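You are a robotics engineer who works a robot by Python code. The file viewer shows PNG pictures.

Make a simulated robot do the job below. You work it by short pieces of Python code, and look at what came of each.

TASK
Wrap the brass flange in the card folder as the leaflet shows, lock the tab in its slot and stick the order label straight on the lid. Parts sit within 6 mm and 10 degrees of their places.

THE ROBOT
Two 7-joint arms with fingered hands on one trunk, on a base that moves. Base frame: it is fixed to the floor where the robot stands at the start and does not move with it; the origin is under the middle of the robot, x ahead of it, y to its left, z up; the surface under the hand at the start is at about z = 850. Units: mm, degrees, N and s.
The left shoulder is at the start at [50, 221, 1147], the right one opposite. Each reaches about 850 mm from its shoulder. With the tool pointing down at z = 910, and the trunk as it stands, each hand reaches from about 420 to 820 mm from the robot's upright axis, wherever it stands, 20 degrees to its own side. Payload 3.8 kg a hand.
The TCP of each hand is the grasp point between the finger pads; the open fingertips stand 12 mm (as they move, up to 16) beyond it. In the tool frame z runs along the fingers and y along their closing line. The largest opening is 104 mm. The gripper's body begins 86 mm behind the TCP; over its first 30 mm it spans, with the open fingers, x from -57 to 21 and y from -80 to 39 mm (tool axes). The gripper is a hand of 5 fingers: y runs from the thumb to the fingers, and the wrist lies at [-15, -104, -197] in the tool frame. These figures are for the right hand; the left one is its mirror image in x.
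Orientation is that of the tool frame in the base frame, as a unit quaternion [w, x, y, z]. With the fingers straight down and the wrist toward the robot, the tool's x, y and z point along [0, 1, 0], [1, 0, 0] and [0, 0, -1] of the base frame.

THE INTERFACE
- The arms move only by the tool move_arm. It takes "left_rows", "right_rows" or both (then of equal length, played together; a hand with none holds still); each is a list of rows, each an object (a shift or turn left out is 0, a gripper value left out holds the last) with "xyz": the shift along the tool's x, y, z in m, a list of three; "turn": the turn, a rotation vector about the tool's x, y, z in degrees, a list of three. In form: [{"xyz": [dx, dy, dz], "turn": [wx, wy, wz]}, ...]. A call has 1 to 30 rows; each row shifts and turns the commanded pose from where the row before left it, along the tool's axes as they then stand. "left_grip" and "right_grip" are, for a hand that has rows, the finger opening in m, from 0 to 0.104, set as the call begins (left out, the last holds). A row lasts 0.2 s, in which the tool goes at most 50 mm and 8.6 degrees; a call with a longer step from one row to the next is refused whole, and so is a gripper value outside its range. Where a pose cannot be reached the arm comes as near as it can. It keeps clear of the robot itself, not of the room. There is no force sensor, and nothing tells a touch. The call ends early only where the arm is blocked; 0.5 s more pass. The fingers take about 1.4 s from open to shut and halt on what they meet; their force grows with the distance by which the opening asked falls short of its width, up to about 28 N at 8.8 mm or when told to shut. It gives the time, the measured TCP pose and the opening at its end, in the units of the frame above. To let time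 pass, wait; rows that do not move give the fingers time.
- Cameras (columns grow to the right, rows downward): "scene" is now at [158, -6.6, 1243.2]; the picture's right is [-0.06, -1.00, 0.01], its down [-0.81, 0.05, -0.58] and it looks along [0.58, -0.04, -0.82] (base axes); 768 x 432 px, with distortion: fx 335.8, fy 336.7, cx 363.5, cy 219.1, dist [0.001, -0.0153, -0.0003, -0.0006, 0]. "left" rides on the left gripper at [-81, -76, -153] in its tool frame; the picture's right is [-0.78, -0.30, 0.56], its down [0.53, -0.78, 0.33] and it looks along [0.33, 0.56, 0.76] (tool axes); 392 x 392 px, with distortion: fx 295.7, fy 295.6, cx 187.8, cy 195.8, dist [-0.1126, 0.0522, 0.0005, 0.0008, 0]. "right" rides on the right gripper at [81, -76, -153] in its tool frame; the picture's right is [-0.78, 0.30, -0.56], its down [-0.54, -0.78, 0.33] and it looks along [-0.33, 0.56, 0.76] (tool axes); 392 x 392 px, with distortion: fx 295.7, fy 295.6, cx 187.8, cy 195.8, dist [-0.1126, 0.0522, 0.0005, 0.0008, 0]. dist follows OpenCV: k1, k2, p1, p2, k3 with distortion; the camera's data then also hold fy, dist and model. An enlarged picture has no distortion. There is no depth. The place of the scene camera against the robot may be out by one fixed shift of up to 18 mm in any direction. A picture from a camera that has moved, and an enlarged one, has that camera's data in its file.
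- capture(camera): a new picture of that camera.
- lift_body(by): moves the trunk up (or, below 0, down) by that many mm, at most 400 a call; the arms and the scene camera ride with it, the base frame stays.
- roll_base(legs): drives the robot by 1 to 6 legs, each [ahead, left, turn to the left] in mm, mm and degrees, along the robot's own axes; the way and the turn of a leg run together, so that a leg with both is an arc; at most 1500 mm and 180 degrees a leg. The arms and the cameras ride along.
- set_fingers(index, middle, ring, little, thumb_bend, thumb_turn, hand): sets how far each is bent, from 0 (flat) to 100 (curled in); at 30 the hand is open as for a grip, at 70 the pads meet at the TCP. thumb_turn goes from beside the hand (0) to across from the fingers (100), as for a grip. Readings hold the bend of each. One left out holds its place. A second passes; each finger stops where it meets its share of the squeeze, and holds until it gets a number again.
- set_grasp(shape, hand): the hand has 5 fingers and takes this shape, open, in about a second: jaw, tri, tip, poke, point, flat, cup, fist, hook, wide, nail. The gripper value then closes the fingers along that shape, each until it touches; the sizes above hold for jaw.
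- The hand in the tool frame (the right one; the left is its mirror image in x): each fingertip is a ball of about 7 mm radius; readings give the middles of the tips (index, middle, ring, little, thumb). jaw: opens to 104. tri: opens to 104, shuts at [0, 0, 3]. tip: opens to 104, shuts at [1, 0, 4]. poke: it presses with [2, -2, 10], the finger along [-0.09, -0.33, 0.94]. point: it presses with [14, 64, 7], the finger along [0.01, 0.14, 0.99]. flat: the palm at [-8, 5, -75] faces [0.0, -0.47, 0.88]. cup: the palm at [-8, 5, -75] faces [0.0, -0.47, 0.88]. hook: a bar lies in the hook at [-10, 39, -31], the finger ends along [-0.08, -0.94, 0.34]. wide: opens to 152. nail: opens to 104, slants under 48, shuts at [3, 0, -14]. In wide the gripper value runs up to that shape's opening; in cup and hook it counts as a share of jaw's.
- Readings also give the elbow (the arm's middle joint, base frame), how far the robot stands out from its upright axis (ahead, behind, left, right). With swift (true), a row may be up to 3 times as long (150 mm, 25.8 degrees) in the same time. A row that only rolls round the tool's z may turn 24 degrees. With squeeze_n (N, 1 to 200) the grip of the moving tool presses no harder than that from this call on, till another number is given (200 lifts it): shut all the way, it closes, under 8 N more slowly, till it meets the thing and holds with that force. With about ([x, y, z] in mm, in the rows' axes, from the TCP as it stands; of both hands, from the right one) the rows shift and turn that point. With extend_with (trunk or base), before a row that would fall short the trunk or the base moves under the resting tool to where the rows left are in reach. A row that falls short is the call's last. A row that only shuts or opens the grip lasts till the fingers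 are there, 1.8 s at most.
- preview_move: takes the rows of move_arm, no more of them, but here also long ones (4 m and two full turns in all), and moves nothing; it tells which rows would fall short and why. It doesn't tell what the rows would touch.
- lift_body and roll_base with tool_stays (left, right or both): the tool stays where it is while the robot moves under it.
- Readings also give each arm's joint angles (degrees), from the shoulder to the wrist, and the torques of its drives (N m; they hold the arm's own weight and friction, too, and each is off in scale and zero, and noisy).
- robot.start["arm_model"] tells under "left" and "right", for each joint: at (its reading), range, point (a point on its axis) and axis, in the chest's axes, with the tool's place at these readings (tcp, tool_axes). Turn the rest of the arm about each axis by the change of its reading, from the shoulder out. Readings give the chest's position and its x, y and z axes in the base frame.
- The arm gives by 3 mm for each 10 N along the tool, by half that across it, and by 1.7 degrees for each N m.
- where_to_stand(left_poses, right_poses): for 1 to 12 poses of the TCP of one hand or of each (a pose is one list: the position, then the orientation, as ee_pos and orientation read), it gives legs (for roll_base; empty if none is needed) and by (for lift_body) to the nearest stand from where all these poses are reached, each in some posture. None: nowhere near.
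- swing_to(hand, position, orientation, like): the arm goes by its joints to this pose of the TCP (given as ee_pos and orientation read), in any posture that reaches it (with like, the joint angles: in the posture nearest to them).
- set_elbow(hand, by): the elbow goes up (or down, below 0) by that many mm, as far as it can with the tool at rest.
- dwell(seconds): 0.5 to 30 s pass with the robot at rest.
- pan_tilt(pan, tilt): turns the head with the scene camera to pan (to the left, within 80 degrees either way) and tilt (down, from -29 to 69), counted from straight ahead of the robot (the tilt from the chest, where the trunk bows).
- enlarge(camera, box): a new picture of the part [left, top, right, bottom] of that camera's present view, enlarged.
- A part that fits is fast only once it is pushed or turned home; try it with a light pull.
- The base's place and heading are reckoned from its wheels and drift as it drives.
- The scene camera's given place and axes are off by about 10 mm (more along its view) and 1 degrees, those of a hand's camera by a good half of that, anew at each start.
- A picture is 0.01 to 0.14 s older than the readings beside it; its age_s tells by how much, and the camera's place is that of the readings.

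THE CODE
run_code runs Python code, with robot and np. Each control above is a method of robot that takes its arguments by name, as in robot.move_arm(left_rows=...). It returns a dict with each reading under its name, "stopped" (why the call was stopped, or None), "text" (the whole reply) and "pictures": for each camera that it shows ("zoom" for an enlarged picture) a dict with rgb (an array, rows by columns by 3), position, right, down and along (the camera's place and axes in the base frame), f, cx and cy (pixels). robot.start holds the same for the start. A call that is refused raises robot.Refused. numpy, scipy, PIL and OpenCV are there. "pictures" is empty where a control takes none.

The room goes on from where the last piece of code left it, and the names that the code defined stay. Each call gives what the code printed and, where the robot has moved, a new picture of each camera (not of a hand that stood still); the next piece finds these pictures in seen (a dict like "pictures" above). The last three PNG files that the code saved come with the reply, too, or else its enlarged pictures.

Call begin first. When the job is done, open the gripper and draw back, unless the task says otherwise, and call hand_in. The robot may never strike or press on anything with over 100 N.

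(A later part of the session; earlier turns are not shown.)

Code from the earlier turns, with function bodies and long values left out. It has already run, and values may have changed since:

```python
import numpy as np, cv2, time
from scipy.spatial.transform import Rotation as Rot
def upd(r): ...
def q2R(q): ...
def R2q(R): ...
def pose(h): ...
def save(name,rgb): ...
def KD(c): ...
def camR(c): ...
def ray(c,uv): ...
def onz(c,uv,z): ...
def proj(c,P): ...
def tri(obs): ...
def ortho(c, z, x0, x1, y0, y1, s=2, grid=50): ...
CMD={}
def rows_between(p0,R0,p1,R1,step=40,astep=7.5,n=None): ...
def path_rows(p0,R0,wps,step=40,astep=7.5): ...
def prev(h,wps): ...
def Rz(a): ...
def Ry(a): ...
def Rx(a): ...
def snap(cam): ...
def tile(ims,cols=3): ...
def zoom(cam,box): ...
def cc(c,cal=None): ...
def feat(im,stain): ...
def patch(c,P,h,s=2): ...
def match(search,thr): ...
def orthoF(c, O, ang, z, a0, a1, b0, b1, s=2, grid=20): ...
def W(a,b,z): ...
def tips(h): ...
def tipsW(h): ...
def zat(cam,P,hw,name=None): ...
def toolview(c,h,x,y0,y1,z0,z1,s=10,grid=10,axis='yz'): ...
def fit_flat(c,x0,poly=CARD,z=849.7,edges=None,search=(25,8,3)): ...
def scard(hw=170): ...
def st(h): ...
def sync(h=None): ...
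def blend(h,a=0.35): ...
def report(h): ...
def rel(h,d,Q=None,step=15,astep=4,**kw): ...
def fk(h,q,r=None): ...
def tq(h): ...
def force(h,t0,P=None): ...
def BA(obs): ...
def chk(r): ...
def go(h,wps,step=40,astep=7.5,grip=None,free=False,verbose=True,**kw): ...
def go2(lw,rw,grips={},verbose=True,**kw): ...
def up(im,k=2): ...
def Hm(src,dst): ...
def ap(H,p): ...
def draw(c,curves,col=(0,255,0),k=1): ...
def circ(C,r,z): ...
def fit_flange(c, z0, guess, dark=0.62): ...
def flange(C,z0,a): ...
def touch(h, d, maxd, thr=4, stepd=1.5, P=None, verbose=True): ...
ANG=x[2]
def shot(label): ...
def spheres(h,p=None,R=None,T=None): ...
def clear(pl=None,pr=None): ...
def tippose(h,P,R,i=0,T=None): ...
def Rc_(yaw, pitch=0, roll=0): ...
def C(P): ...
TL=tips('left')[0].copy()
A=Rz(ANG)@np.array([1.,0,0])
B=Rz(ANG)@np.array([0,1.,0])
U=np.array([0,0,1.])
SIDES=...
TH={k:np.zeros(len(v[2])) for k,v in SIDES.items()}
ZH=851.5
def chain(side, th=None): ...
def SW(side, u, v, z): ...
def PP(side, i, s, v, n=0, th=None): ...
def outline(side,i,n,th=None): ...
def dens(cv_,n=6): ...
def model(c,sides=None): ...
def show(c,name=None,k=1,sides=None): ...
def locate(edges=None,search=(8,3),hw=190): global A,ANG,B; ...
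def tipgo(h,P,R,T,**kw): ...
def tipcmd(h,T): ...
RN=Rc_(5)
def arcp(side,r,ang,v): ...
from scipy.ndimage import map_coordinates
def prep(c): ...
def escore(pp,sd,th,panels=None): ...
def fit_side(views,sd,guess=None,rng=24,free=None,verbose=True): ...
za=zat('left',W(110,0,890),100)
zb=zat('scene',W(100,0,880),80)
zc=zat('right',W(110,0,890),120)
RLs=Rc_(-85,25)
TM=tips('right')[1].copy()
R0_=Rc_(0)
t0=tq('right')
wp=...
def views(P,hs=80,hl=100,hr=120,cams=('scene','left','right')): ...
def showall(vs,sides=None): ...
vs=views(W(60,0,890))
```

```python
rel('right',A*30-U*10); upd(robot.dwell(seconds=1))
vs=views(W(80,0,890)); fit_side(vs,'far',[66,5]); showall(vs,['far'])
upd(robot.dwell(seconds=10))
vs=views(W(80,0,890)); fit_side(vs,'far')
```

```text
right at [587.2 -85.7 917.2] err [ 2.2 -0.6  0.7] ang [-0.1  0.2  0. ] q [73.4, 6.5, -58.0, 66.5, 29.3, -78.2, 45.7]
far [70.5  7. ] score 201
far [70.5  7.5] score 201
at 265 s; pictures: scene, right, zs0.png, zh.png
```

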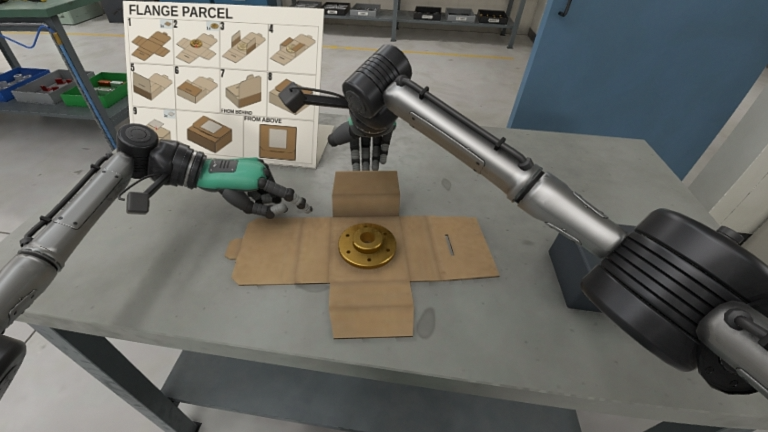

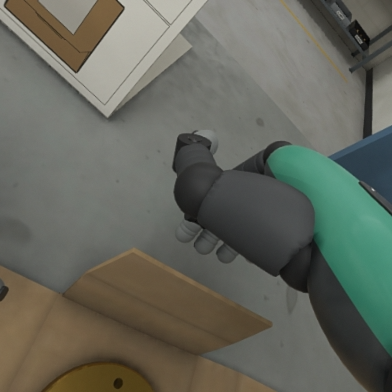

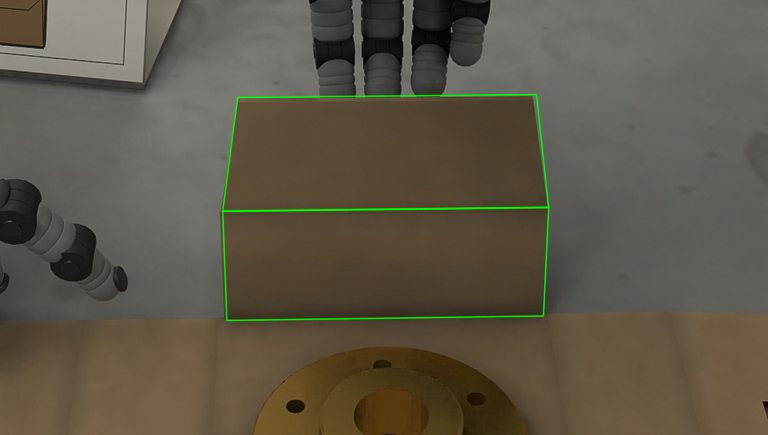

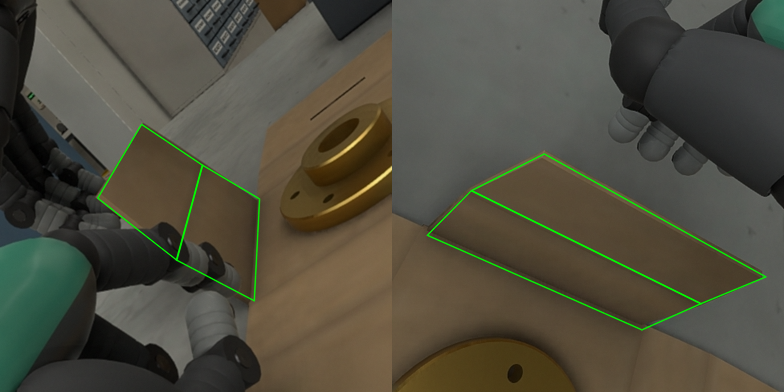

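```python
t0=tq('right')
go('right',[tippose('right',arcp('far',74,an,0),R0_,T=TM) for an in(65,75,85,95,105,115,125,132)],step=10)
print(C(tipsW('right')[1]),tips('right')[1],Rz(-ANG)@force('right',t0))
vs=views(W(40,0,885)); fit_side(vs,'far',[134,11],rng=14); showall(vs,['far'])
```

```text
right at [479.4 -89.3 910.4] err [-0.3  0.3  0.3] ang [-0.1  0.1  0. ] q [64.9, 17.6, -60.8, 97.6, 27.0, -91.0, 58.0]
[ 21.48  -1.88 908.5 ] [-13.3  12.2   1.9] [0.1  0.47 3.16]
far [144.  -7.] score 276
at 269 s; pictures: scene, right, zs0.png, zh.png
```

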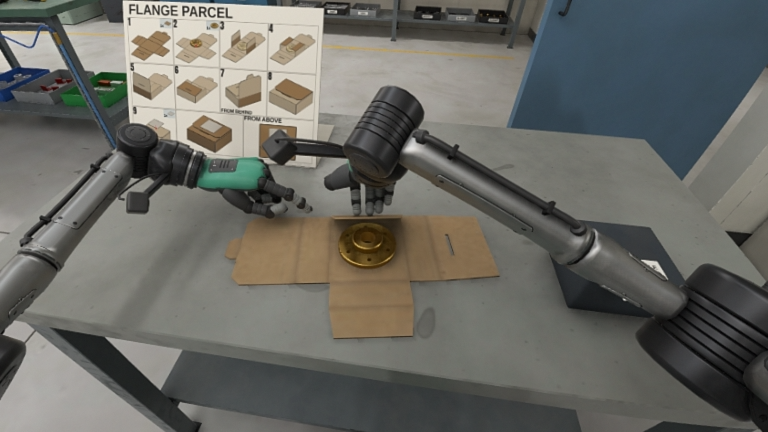

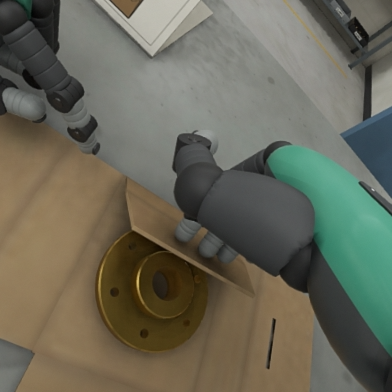

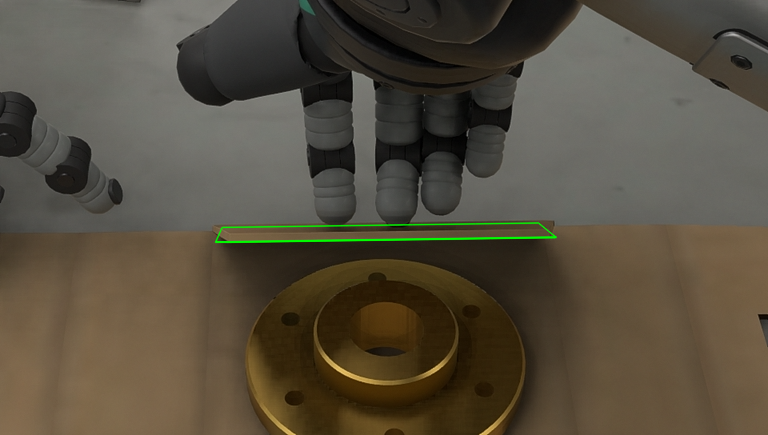

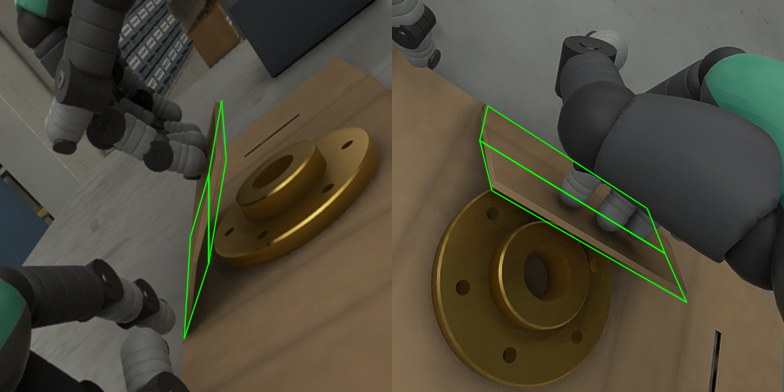

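```python
go('right',[tippose('right',arcp('far',76,an,0),R0_,T=TM) for an in(120,108,96,84,72,65)],step=10); upd(robot.dwell(seconds=1))
vs=views(W(60,0,890)); fit_side(vs,'far',[86,7],rng=14); showall(vs,['far'])
```

```text
right at [562.1 -85.4 925. ] err [0.8 0.8 1. ] ang [-0.   0.2  0. ] q [71.8, 9.5, -58.2, 75.2, 29.0, -82.5, 48.5]
far [86.  7.] score 233
at 273 s; pictures: scene, right, zs0.png, zh.png
```

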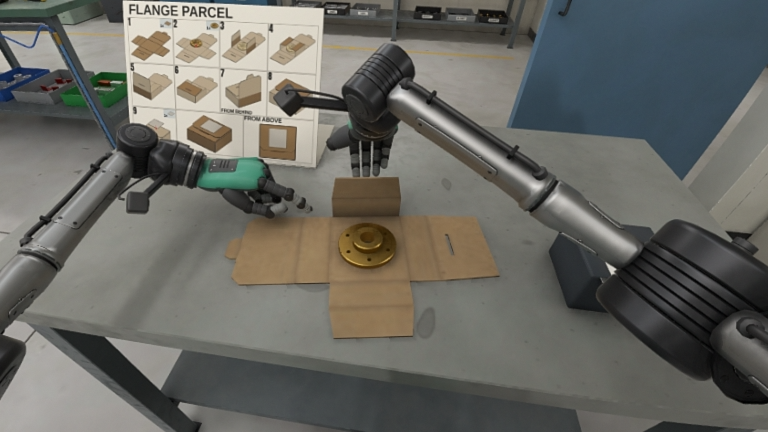

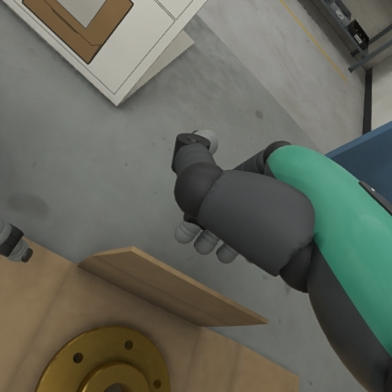

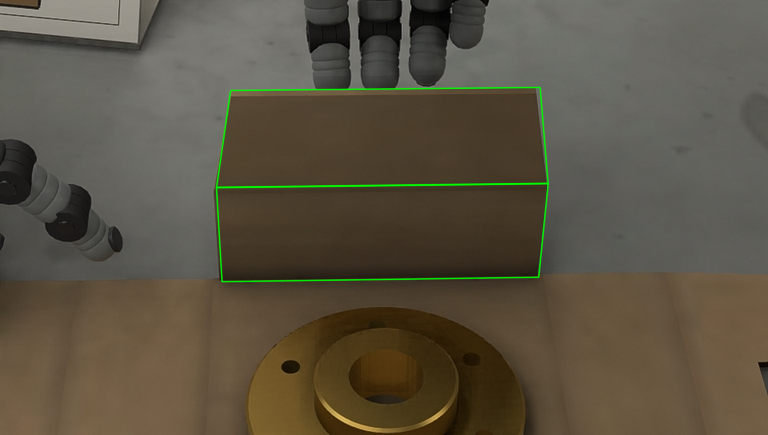

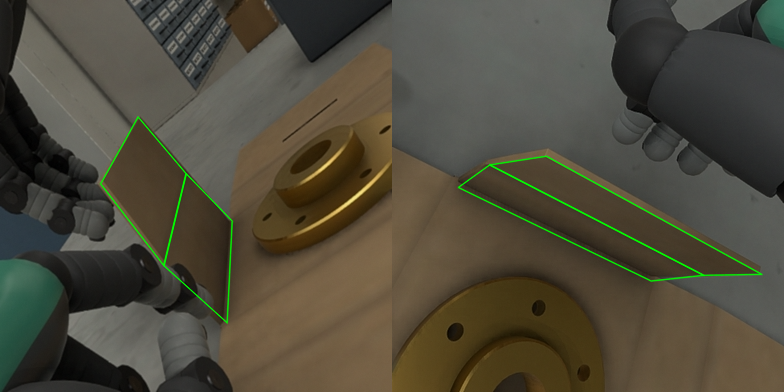

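```python
go('right',[tippose('right',arcp('far',74,an,0),R0_,T=TM) for an in(80,95,105,115,125,132,138)],step=10)
go('right',[tippose('right',arcp('far',76,an,0),R0_,T=TM) for an in(125,110,96,84,72)],step=10); upd(robot.dwell(seconds=0.6))
vs=views(W(60,0,890)); fit_side(vs,'far',[90,7],rng=10)
rel('right',U*70,free=True)
go('right',[(W(-60,-60,1020),Rc_(60))],free=True)
def nailhand(h):
    upd(robot.set_grasp(shape='nail',hand=h)); upd(robot.dwell(seconds=1))
    chk(robot.move_arm(**{h+'_rows':[{}],h+'_grip':0.03}))
    upd(robot.set_fingers(thumb_bend=30,thumb_turn=10,hand=h)); upd(robot.dwell(seconds=0.6))
    upd(robot.set_fingers(thumb_bend=100,thumb_turn=20,middle=0,hand=h)); upd(robot.dwell(seconds=2))
    print(tips(h)); return tips(h)[0].copy()
TN=nailhand('right')
RN=Rc_(92)
pr=tippose('right',W(-149,63,858),RN,T=TN); pl=tippose('left',W(20,150,858),Rc_(-70),T=TL)
print(clear(pl,pr),prev('right',[pr])['text'][:200])
```

```text
right at [476.8 -89.4 905. ] err [2.6 0.4 0.4] ang [0.1 0.1 0.1] q [63.7, 17.8, -60.7, 98.3, 26.1, -91.0, 58.1]
right at [552.2 -88.2 928.4] err [-0.5 -1.7  1. ] ang [-0.2  0.2  0. ] q [71.6, 10.8, -58.6, 78.1, 29.6, -83.9, 49.6]
far [88. 17.] score 260
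right at [553.1 -86.1 996.8] err [ 0.4  0.4 -0.6] ang [-0.2 -0.   0. ] q [77.6, 8.9, -54.8, 77.6, 32.4, -90.5, 47.2]
right at [ 413.8 -162.1 1019.3] err [ 0.6  1.5 -0.7] ang [ 0.4 -0.3 -0.3] q [65.5, 36.5, -41.0, 109.4, 75.5, -86.0, -5.0]
[[  2.   21.6 -12.8]
 [ -9.4  82.2  -7.1]
 [-24.9  -7.2 -54.5]
 [-36.7  -7.7 -61.9]
 [ 36.4  39.4 -47.5]]
(np.float64(127.3), array([484.,  50., 858.,   8.]), array([366., -32., 875.,   9.])) every row is in reach
right fingertips at the last pose, as now bent (base frame): [[317.0, -46.0, 859.0], [324.0, 15.0, 852.0], [346.0, -73.0, 901.0], [358.0, -73.0, 907.0], [281.0, -31.0, 893.0]]
at 292 s; pictures: scene, right, 486_zoom.png, 488_zoom.png, 490_zoom.png
```

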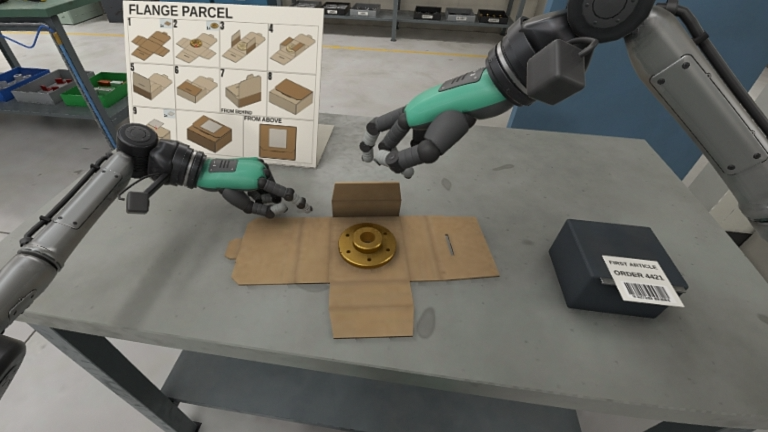

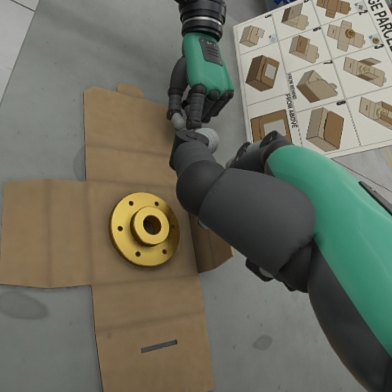

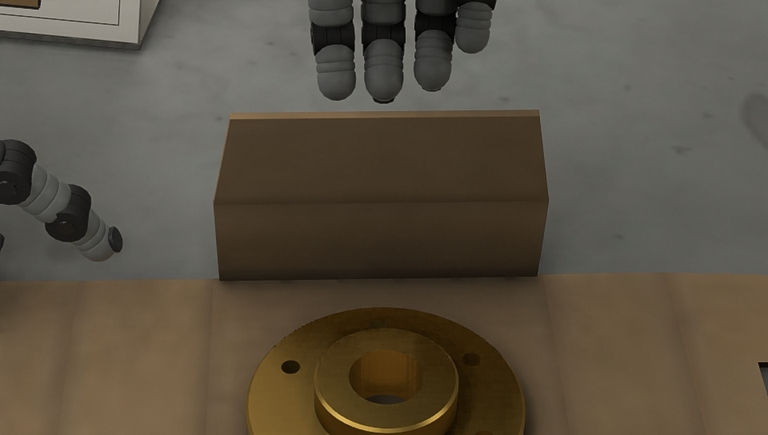

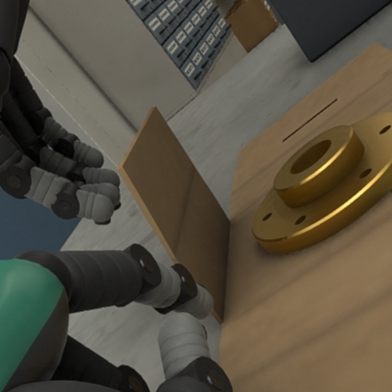

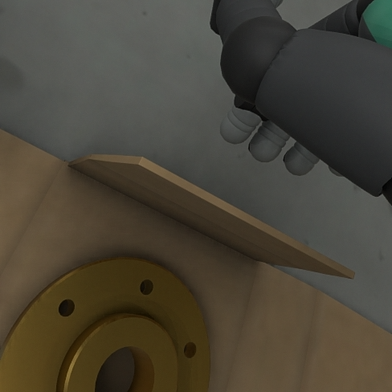

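```python
upd(robot.set_fingers(middle=0,hand='right')); upd(robot.dwell(seconds=1)); print(tips('right')[:2]); TN=tips('right')[0].copy()
RLp=Rc_(-70,10)
tipgo('left',W(30,110,885),RLp,TL,free=True); tipgo('left',W(30,110,870),RLp,TL,free=True)
tipgo('left',W(30,110,853.5),RLp,TL,step=6)
RN=Rc_(92)
tipgo('right',W(-149,66,900),RN,TN,free=True); tipgo('right',W(-149,65,868),RN,TN,free=True); tipgo('right',W(-149,64,863),RN,TN,free=True)
tipgo('right',W(-149,63,855.8),RN,TN,step=3); t0=tq('right')
print(tipsW('right')[:,2])
tipgo('right',W(-149,53.5,855.8),RN,TN,step=2.5)
print(C(tipsW('right')[0]),tips('right')[0],Rz(-ANG)@force('right',t0,W(-149,53,852)))
upd(robot.pan_tilt(pan=0,tilt=48))
zat('scene',W(-140,40,860),64,'z1.png')
```

```text
[[  2.   21.6 -12.8]
 [-10.8 105.6 -20.4]]
left at [485.8  69.9 875.5] err [-0.3 -2.2  0.7] ang [ 0.3 -0.2  0.1] q [45.5, 41.6, -30.9, 88.1, 85.5, -70.6, -47.5]
left at [486.7  74.2 859.7] err [ 0.6  2.1 -0.1] ang [-0.1 -0.  -0.2] q [44.4, 41.1, -31.0, 86.7, 85.5, -69.6, -49.5]
left at [487.2  72.4 845.9] err [1.1 0.3 2.6] ang [-0.1 -0.2 -0. ] q [43.8, 41.2, -32.3, 85.4, 86.3, -67.5, -51.2]
right at [323.6 -63.6 886.7] err [ 1.  -0.8 -0.5] ang [-0.2 -0.1  0.1] q [54.4, 27.4, -54.9, 109.9, 74.3, -78.6, -28.8]
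right at [322.4 -63.5 856. ] err [-0.3  0.3  0.8] ang [-0.1 -0.  -0. ] q [51.4, 28.1, -56.3, 108.6, 72.4, -75.6, -31.4]
right at [323.3 -64.3 850.4] err [0.6 0.5 0.2] ang [-0.1 -0.  -0.2] q [51.0, 28.2, -56.6, 108.1, 72.1, -75.1, -31.9]
right at [322.  -65.3 843.6] err [-0.7  0.5  0.6] ang [ 0.  0. -0.] q [50.3, 28.4, -56.9, 107.8, 71.7, -74.3, -32.6]
[857.3 864.  898.1 905.5 889.9]
right at [321.7 -72.6 843.3] err [-1.4  2.7  0.3] ang [ 0.1 -0.1 -0.2] q [49.8, 29.8, -56.2, 108.7, 72.5, -74.3, -33.3]
[-150.86   58.3   856.64] [  2.5  23.7 -13.3] [0.87 2.89 0.44]
at 303 s; pictures: scene, right, left, z1.png
```

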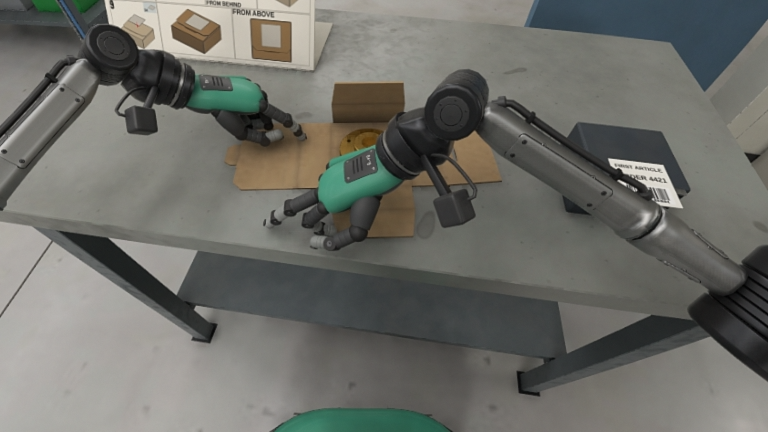

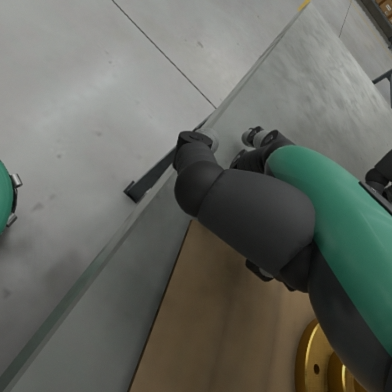

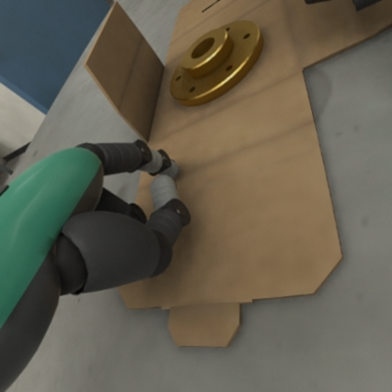

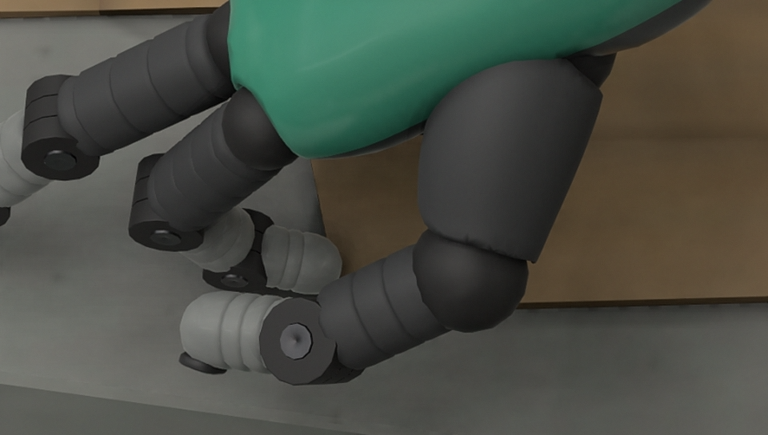

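```python
wp=[tippose('right',W(-149+(78-np.sqrt(78**2-h*h))*1.0,53.5,856.5+h),RN,T=TN) for h in(4,9,14,19,24,28)]
go('right',wp,step=10)
print(C(tipsW('right')[0]),tips('right')[0],Rz(-ANG)@force('right',t0,W(-149,53,880)))
z0=zat('scene',W(-130,20,870),80)
upd(robot.set_fingers(middle=68,hand='right')); upd(robot.dwell(seconds=1.2))
print(tips('right')[:2],[C(t) for t in tipsW('right')[:2]])
z1=zat('scene',W(-130,20,870),80); save('z1.png',tile([z0['rgb'],z1['rgb']],2))
```

```text
right at [325.9 -73.9 871.8] err [-2.4  1.2  0.1] ang [ 0.  -0.1 -0.2] q [52.5, 29.2, -54.6, 109.3, 74.5, -77.3, -31.5]
[-146.86   54.95  884.99] [  2.7  21.8 -13.2] [-0.38 -0.2  -1.03]
[[  2.   21.9 -14.1]
 [-11.8  10.1   3.6]] [array([-146.27,   55.3 ,  885.66]), array([-132.08,   43.94,  867.98])]
at 307 s; pictures: scene, right, left, z1.png
```

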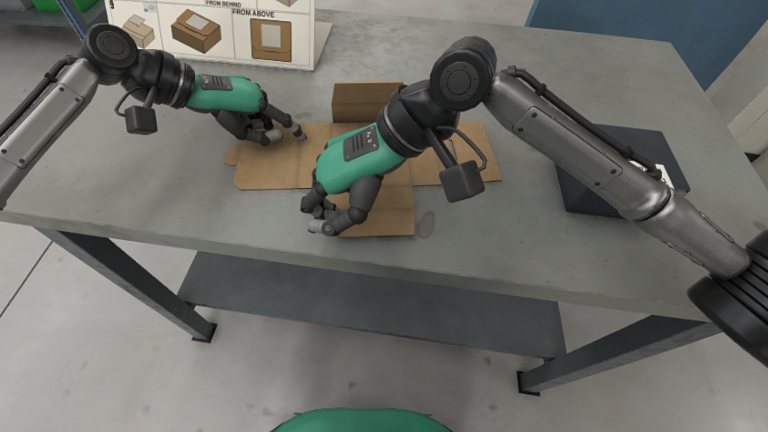

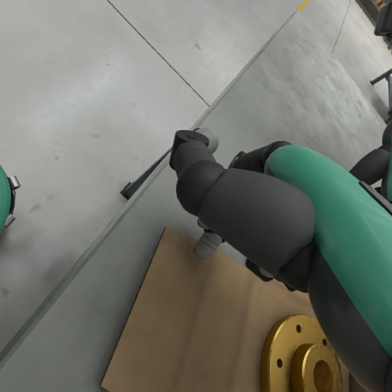

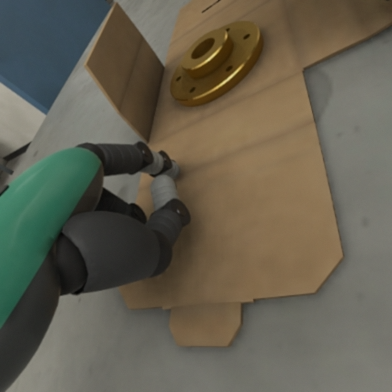

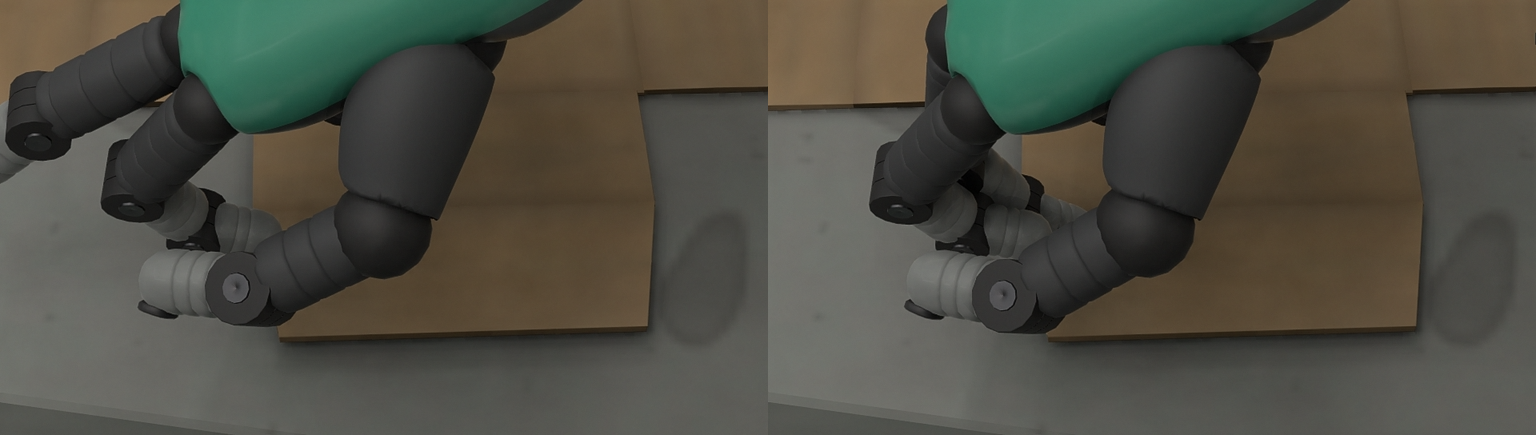

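```python
rel('right',U*40+B*10,free=True)
upd(robot.set_fingers(middle=0,hand='right')); upd(robot.dwell(seconds=1)); upd(robot.set_fingers(middle=0,hand='right')); print(tips('right')[:2])
z=locate(edges=[1,2,3,10,11,12,13,14,15,16,17,18,19,20,21,22,23],search=(6,3)); show(z,'z0.png')
print(force('left',tq('left')),CMD['left'][0]-pose('left')[0])
```

```text
right at [326.1 -64.2 913.2] err [-1.8  0.9  1.5] ang [-0.1 -0.  -0. ] q [56.6, 27.0, -53.0, 110.3, 76.4, -81.2, -27.4]
[[  2.5  22.5 -13.4]
 [-11.4 105.6 -20.6]]
fit [ 471.33 -101.7     2.81] n 136 / 219 med 0.3484129350968149
[0. 0. 0.] [-0.44  0.14 -3.28]
at 312 s; pictures: scene, right, z0.png
```

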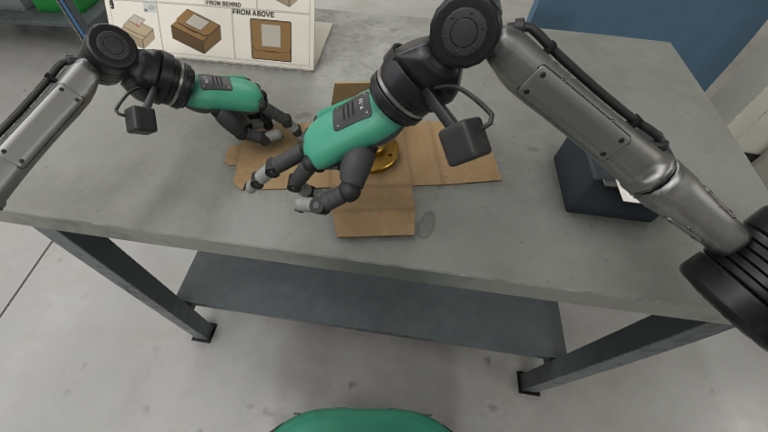

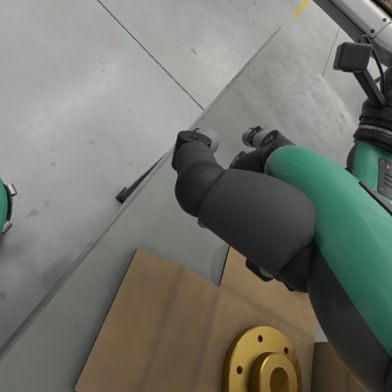

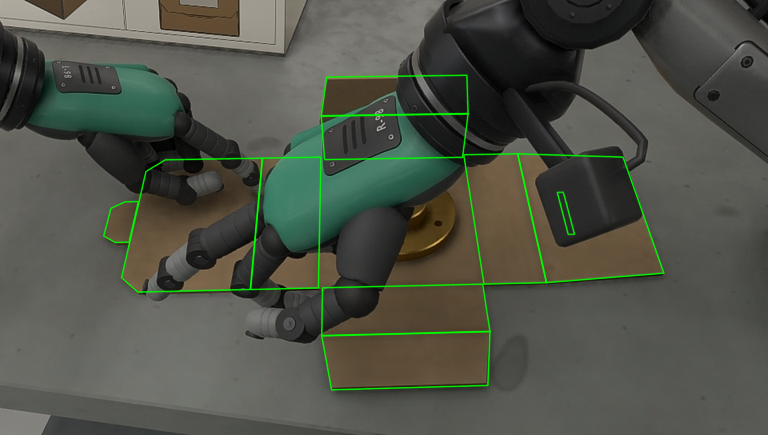

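```python
rel('left',-U*3,verbose=False)
TN=tips('right')[0].copy(); RN=Rc_(99,-3)
tipgo('right',W(-149,65,868),RN,TN,free=True); tipgo('right',W(-149,64,863),RN,TN,free=True)
tipgo('right',W(-149,63,855.5),RN,TN,step=3); t0=tq('right')
print(tipsW('right')[:,2])
tipgo('right',W(-148.5,51,855.5),RN,TN,step=3)
print(C(tipsW('right')[0]),tips('right')[0],Rz(-ANG)@force('right',t0,W(-149,53,852)))
z0=zat('scene',W(-130,20,870),64)
wp=[tippose('right',W(-148.5+(78-np.sqrt(78**2-h*h))*1.0,50.5,856.5+h),RN,T=TN) for h in(4,9)]
go('right',wp,step=10)
print(C(tipsW('right')[0]),tips('right')[0],Rz(-ANG)@force('right',t0,W(-149,53,880)))
z1=zat('scene',W(-130,20,870),64); save('z1.png',tile([z0['rgb'],z1['rgb']],2))
```

```text
right at [325.5 -66.6 855.5] err [-1.  -0.3 -0.3] ang [ 0.5 -0.2  0. ] q [54.2, 25.7, -57.5, 104.5, 75.4, -79.8, -38.6]
right at [326.6 -66.4 851.8] err [0.  0.9 1. ] ang [-0.   0.3 -0.1] q [54.2, 25.3, -57.8, 103.5, 75.3, -79.9, -38.9]
right at [325.3 -67.4 844. ] err [-1.3  0.9  0.7] ang [ 0.2  0.3 -0.1] q [53.4, 25.8, -58.0, 103.5, 74.9, -79.1, -39.5]
[857.52 859.48 898.66 906.02 889.05]
right at [326.2 -77.8 845. ] err [-1.5  2.4  1.7] ang [0.3 0.2 0. ] q [52.9, 27.6, -57.2, 104.6, 75.9, -79.2, -40.5]
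[-149.45   55.44  855.97] [  1.8  24.5 -12.1] [-0.12  3.2  -0.37]
right at [326.5 -79.6 853.6] err [-1.7  1.1  0.3] ang [0.2 0.2 0. ] q [53.6, 27.7, -56.7, 105.0, 76.5, -80.2, -39.9]
[-149.24   53.65  864.52] [  1.8  24.5 -12.1] [-0.51  2.82 -3.97]
at 317 s; pictures: scene, right, z1.png
```

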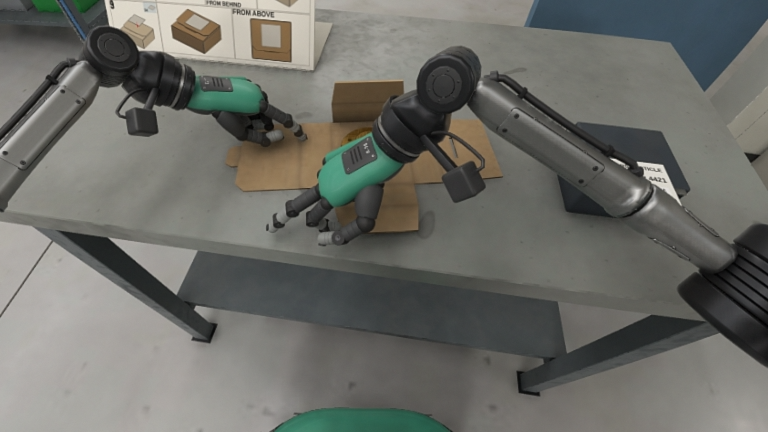

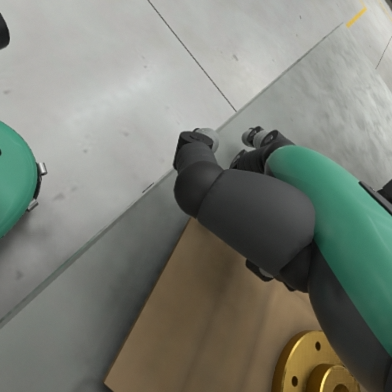

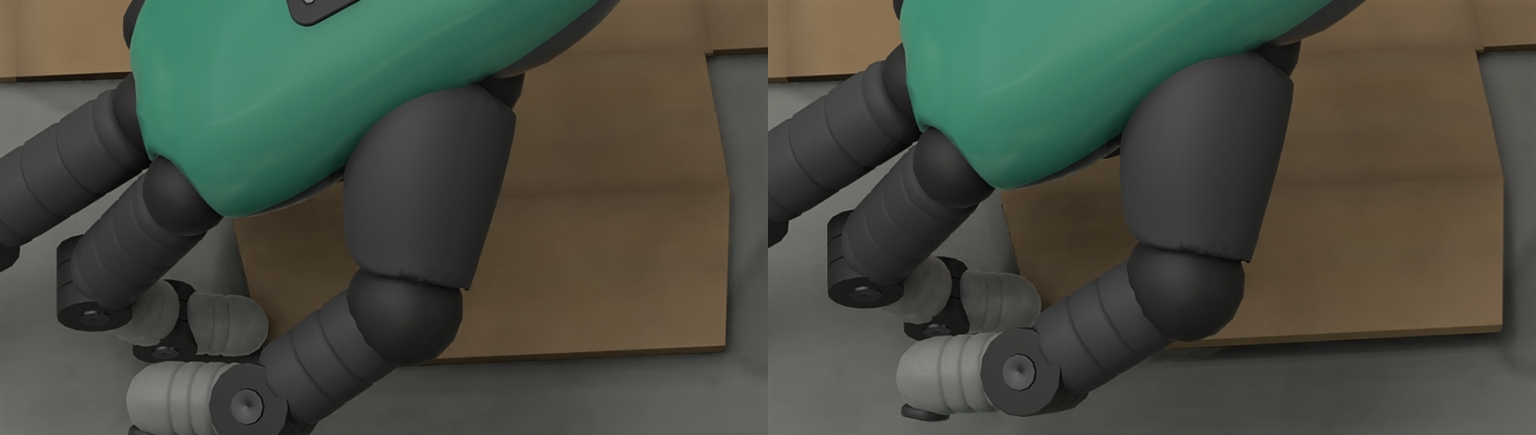

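```python
wp=[tippose('right',W(-148.5+(78-np.sqrt(78**2-h*h))*1.0,b,856.5+h),RN,T=TN) for h,b in((15,49.7),(21,49),(27,48.3))]
go('right',wp,step=10)
print(C(tipsW('right')[0]),tips('right')[0])
upd(robot.set_fingers(middle=68,hand='right')); print(tips('right')[:2]); upd(robot.dwell(seconds=1.0))
print(tips('right')[:2],[C(t) for t in tipsW('right')[:2]])
z1=zat('scene',W(-130,20,870),80,'z1.png')
```

```text
right at [331.1 -82.8 871.1] err [-1.5 -0.1 -0.2] ang [ 0.2  0.2 -0.1] q [55.2, 27.5, -55.5, 105.2, 78.0, -82.0, -39.1]
[-144.42   47.52  883.45] [  1.9  21.7 -13.4]
[[  1.9  21.7 -13.4]
 [-13.5  52.    9.5]]
[[  1.4  21.2 -14.1]
 [-10.8  10.4   4.1]] [array([-144.07,   46.85,  883.87]), array([-130.27,   37.2 ,  866.18])]
at 320 s; pictures: scene, right, left, z1.png
```

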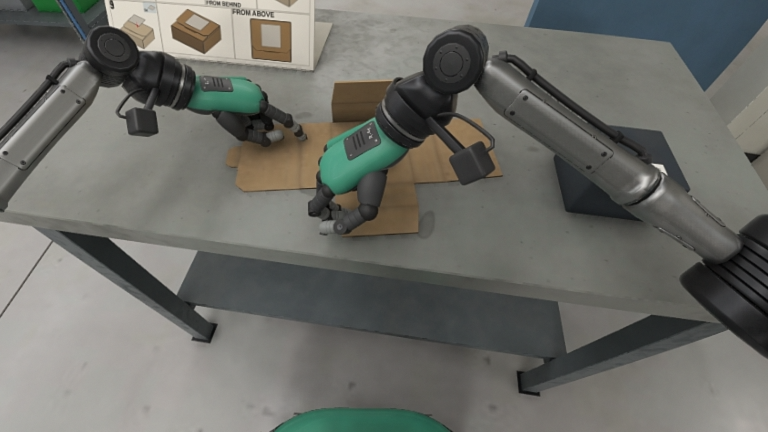

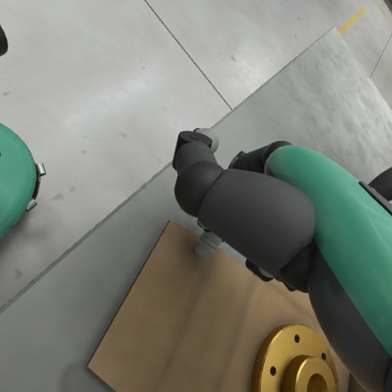

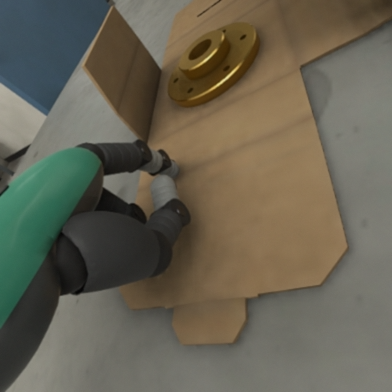

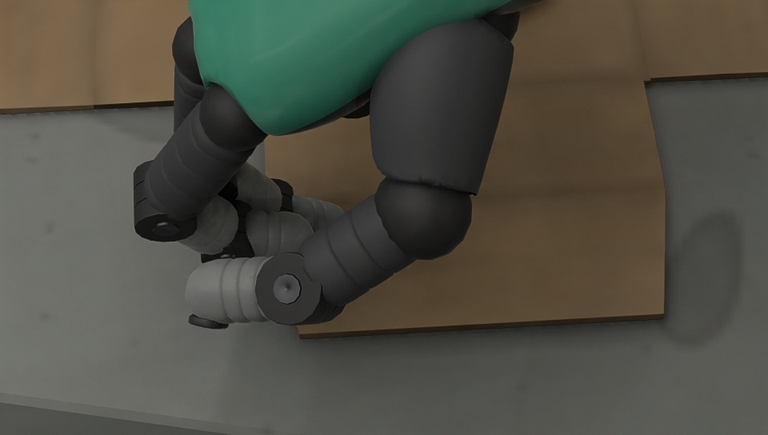

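```python
rel('right',U*30+B*10,free=True,verbose=False)
upd(robot.set_fingers(middle=0,hand='right')); upd(robot.dwell(seconds=1)); upd(robot.set_fingers(middle=0,hand='right')); print(tips('right')[:2])
rel('left',U*25,free=True,verbose=False)
EN=[1,2,3,10,11,12,13,14,15,16,17,18,19,20,21,22,23]
z=locate(edges=EN,search=(8,4,3))
TN=tips('right')[0].copy(); RN=Rc_(99,-3)
pl=tippose('left',W(-45,185,858),Rc_(-50,5),T=TL); print(clear(pl,tippose('right',W(-149,63,858),RN,T=TN)))
tipgo('left',W(-45,185,880),Rc_(-50,5),TL,free=True); tipgo('left',W(-45,185,868),Rc_(-50,5),TL,free=True)
tipgo('left',W(-45,185,851.5),Rc_(-50,5),TL,step=6)
z=locate(edges=EN,search=(4,3))
tipgo('right',W(-149,65,868),RN,TN,free=True); tipgo('right',W(-149,64,863),RN,TN,free=True)
tipgo('right',W(-149,63,855.5),RN,TN,step=3); t0=tq('right')
tipgo('right',W(-148.5,51.5,855.5),RN,TN,step=3)
print(C(tipsW('right')[0]),tips('right')[0],Rz(-ANG)@force('right',t0,W(-149,53,852)))
def hinge_rot(side,ang):
    e=SIDES[side][0]; ax=Rz(ANG)@np.cross([e[0],e[1],0],[0,0,1]); return Rot.from_rotvec(np.radians(ang)*ax).as_matrix()
Hn=W(-71.5,0,ZH); P1=W(-148.5,51.5,856.8)
wp=[tippose('right',Hn+hinge_rot('near',an)@(P1-Hn)-B*an*0.07,hinge_rot('near',an*1.2)@RN,T=TN) for an in(3,7,11,15,20)]
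go('right',wp,step=12,astep=8)
print(C(tipsW('right')[0]),tips('right')[0],Rz(-ANG)@force('right',t0,W(-149,53,880)))
z1=zat('scene',W(-130,20,870),80,'z1.png')
```

```text
[[  2.3  22.5 -13.3]
 [-11.5 105.4 -18.3]]
fit [ 474.34 -103.52    4.52] n 144 / 219 med 0.24979346168799263
(np.float64(84.4), array([389., 100., 882.,  11.]), array([315.,  32., 859.,   8.]))
left at [382.6 132.5 877.1] err [0.7 0.9 1.9] ang [-0.1 -0.1  0.3] q [16.3, 71.1, -17.1, 121.0, 78.8, -51.7, -13.3]
left at [381.9 130.4 864.2] err [ 0.  -1.2  1. ] ang [-0.1 -0.1  0.2] q [15.4, 70.1, -18.2, 120.3, 77.5, -50.6, -14.0]
left at [380.7 131.9 850.5] err [-1.2  0.3  3.8] ang [-0.5 -0.5 -0.2] q [14.3, 69.2, -19.0, 118.9, 77.3, -48.8, -16.1]
fit [ 474.08 -103.61    4.62] n 165 / 219 med 0.25029158871470936
right at [327.2 -72.6 855.1] err [-0.8  0.2 -0.8] ang [ 0.  -0.2  0. ] q [54.2, 26.2, -57.0, 104.3, 76.5, -81.0, -40.8]
right at [327.9 -74.6 851.7] err [-0.2 -0.8  0.8] ang [ 0.  -0.2  0. ] q [53.9, 26.3, -57.2, 103.9, 76.3, -80.6, -41.5]
right at [328.1 -74.1 844.2] err [-0.   0.7  0.8] ang [0.1 0.4 0. ] q [53.4, 26.1, -57.4, 102.7, 76.3, -80.2, -42.3]
right at [327.1 -82.2 845.7] err [-2.5  4.   2.3] ang [0.2 0.3 0. ] q [53.1, 27.5, -56.7, 103.6, 77.1, -80.3, -43.1]
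[-150.24   58.61  856.88] [  1.5  25.4 -12.4] [0.49 4.5  1.06]
right at [329.9 -87.5 869.7] err [-0.8  0.   0.3] ang [0.4 0.2 0.2] q [59.4, 18.7, -54.9, 82.0, 94.8, -94.5, -42.2]
[-142.57   49.55  882.78] [  1.9  21.9 -12.9] [ 1.02  0.14 -2.23]
at 334 s; pictures: scene, right, left, z1.png
```

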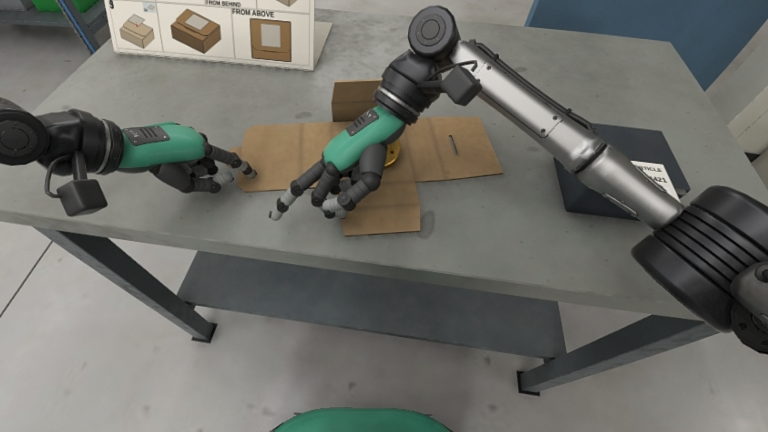

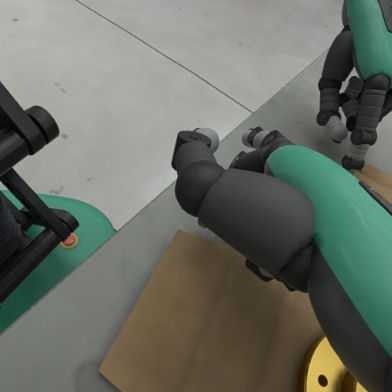

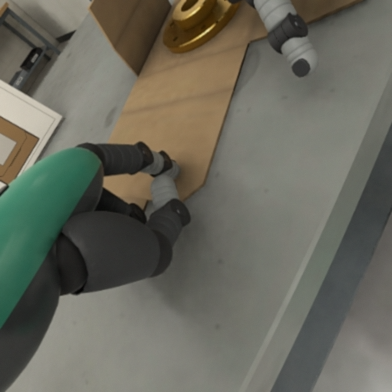

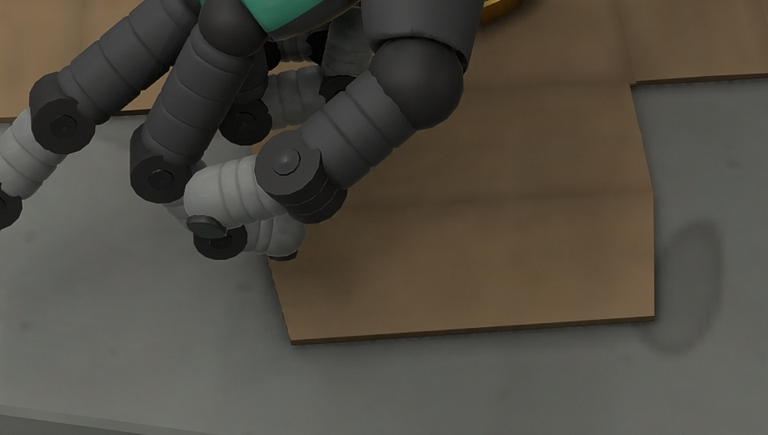

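```python
rel('right',U*60,free=True,verbose=False)
go('right',[(W(-130,-20,960),Rc_(10))],free=True)
upd(robot.set_grasp(shape='nail',hand='right')); upd(robot.dwell(seconds=1.5))
chk(robot.move_arm(right_rows=[{}],right_grip=0.044))
upd(robot.set_fingers(index=95,hand='right')); upd(robot.dwell(seconds=1)); print(tips('right'))
TT=tips('right')[4].copy()
rel('left',U*25,free=True,verbose=False)
z=locate(edges=EN,search=(8,4,3)); show(z,'z0.png')
for y in(0,8): print(prev('right',[tippose('right',W(-170,0,858),Rc_(y),T=TT)])['text'][:250])
```

```text
right at [ 346.5 -134.2  960.9] err [ 0.4 -0.2  0.9] ang [ 0.4 -0.3 -0.1] q [61.1, 34.8, -56.4, 131.9, 38.3, -99.7, 58.6]
[[  4.8 -11.6 -48.8]
 [ -8.8  -3.9 -47.8]
 [-25.5  -7.1 -56.7]
 [-37.6  -8.6 -62.3]
 [  0.8 -29.1 -14.3]]
fit [ 475.62 -104.39    5.39] n 183 / 219 med 0.2640054469673731
every row is in reach
right fingertips at the last pose, as now bent (base frame): [[322.0, -116.0, 892.0], [331.0, -129.0, 891.0], [330.0, -145.0, 899.0], [330.0, -157.0, 905.0], [305.0, -121.0, 858.0]]
every row is in reach
right fingertips at the last pose, as now bent (base frame): [[321.0, -113.0, 892.0], [332.0, -125.0, 891.0], [333.0, -141.0, 899.0], [335.0, -153.0, 905.0], [305.0, -121.0, 858.0]]
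at 345 s; pictures: scene, right, left, z0.png
```

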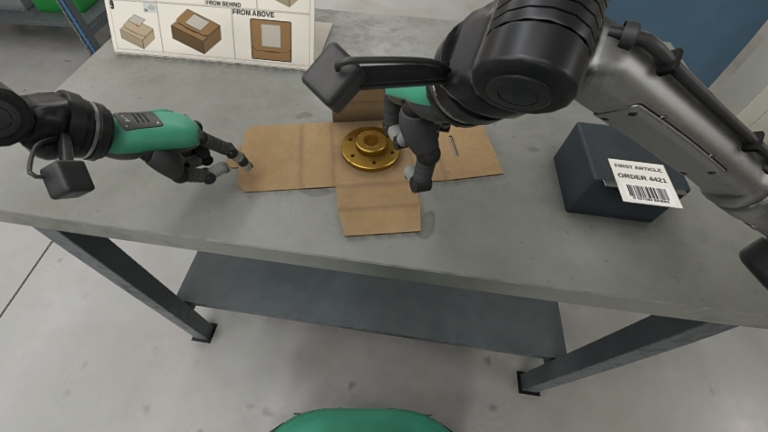

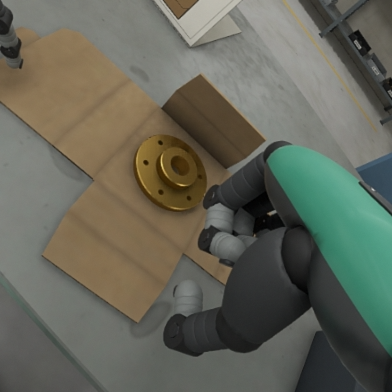

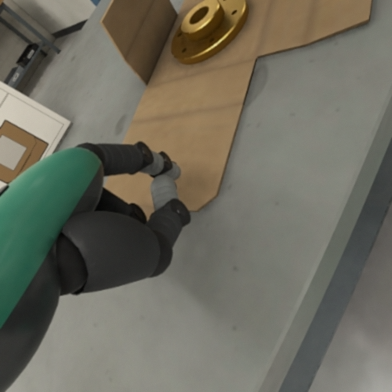

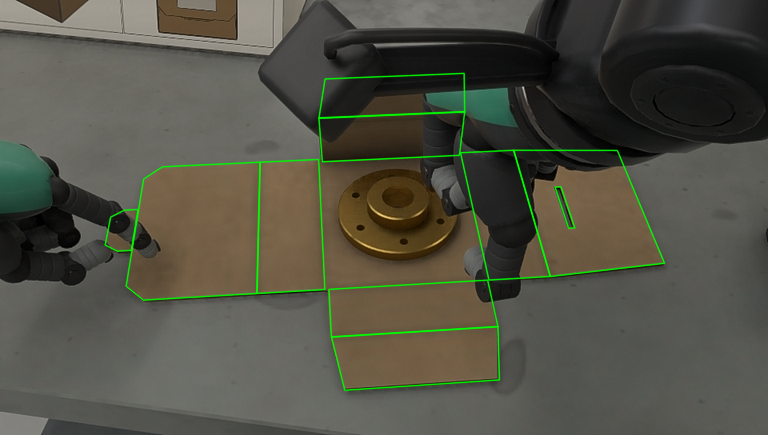

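```python
RLp=Rc_(-80,10)
tipgo('left',W(10,72,885),RLp,TL,free=True); tipgo('left',W(10,72,868),RLp,TL,free=True)
tipgo('left',W(10,72,853),RLp,TL,step=6)
RT=Rc_(0)
print(clear(None,tippose('right',W(-170,10,858),RT,T=TT)))
tipgo('right',W(-172,10,900),RT,TT,free=True); tipgo('right',W(-172,10,868),RT,TT,free=True); tipgo('right',W(-171,10,864),RT,TT,free=True)
tipgo('right',W(-170,10,856.5),RT,TT,step=3); t0=tq('right')
print(C(tipsW('right')[4]))
tipgo('right',W(-159,10,856.5),RT,TT,step=3)
print(C(tipsW('right')[4]),tips('right')[4],Rz(-ANG)@force('right',t0,W(-160,10,852)))
z0=zat('right',W(-160,10,860),50)
wp=[tippose('right',W(-159+(87-np.sqrt(87**2-h*h))*1.3,10,857.5+h),RT,T=TT) for h in(4,8,12)]
go('right',wp,step=10)
print(C(tipsW('right')[4]),tips('right')[4],Rz(-ANG)@force('right',t0,W(-160,10,870)))
z1=zat('right',W(-160,10,870),50); save('z1.png',tile([z0['rgb'],z1['rgb']],2))
```

```text
left at [474.3  31.1 874.3] err [-2.3  0.1 -0.5] ang [-0.   0.5 -0.2] q [48.1, 37.8, -34.5, 87.3, 86.4, -73.0, -50.1]
left at [475.1  32.1 857.2] err [-1.5  1.1 -0.6] ang [-0.2 -0.2 -0. ] q [46.5, 37.4, -34.6, 86.3, 85.9, -71.3, -52.1]
left at [477.3  31.6 844.7] err [0.7 0.6 1.9] ang [-0.5 -0.3 -0. ] q [45.8, 36.7, -34.6, 84.7, 86.0, -70.3, -54.1]
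(np.float64(117.5), array([481., -33., 857.,   8.]), array([364., -98., 874.,   9.]))
right at [ 332.1 -109.8  884.4] err [-0.4 -1.1 -1.3] ang [-0.2  0.3  0.3] q [55.5, 30.2, -67.8, 128.7, 23.2, -100.3, 70.5]
right at [ 329.8 -108.1  851.7] err [-2.7  0.6 -2. ] ang [-0.3 -0.  -0.1] q [52.6, 30.8, -70.9, 126.9, 18.4, -96.6, 71.7]
right at [ 333.2 -108.5  849.9] err [-0.3  0.1  0.2] ang [-0.3 -0.2 -0.3] q [52.5, 30.8, -71.0, 126.3, 18.2, -96.1, 71.5]
right at [ 335.9 -107.5  843.1] err [1.4 1.  0.9] ang [ 0.2 -0.2  0.3] q [51.9, 31.3, -71.2, 125.6, 17.9, -94.0, 71.2]
[-169.74   11.15  857.21]
right at [ 343.3 -107.3  843.5] err [-2.1  0.1  1.3] ang [0.2 0.2 0. ] q [53.3, 31.0, -71.2, 124.0, 19.3, -93.4, 71.1]
[-162.97   10.28  857.39] [  0.8 -31.  -13.8] [-4.78 -0.87 -1.24]
right at [ 345.8 -107.9  855. ] err [-0.7 -0.6 -0.2] ang [0.2 0.2 0.2] q [54.1, 30.7, -70.1, 124.4, 20.6, -94.6, 70.5]
[-160.54    9.36  868.89] [  0.8 -31.  -13.8] [-4.49 -0.95 -3.79]
at 354 s; pictures: scene, right, left, z1.png
```

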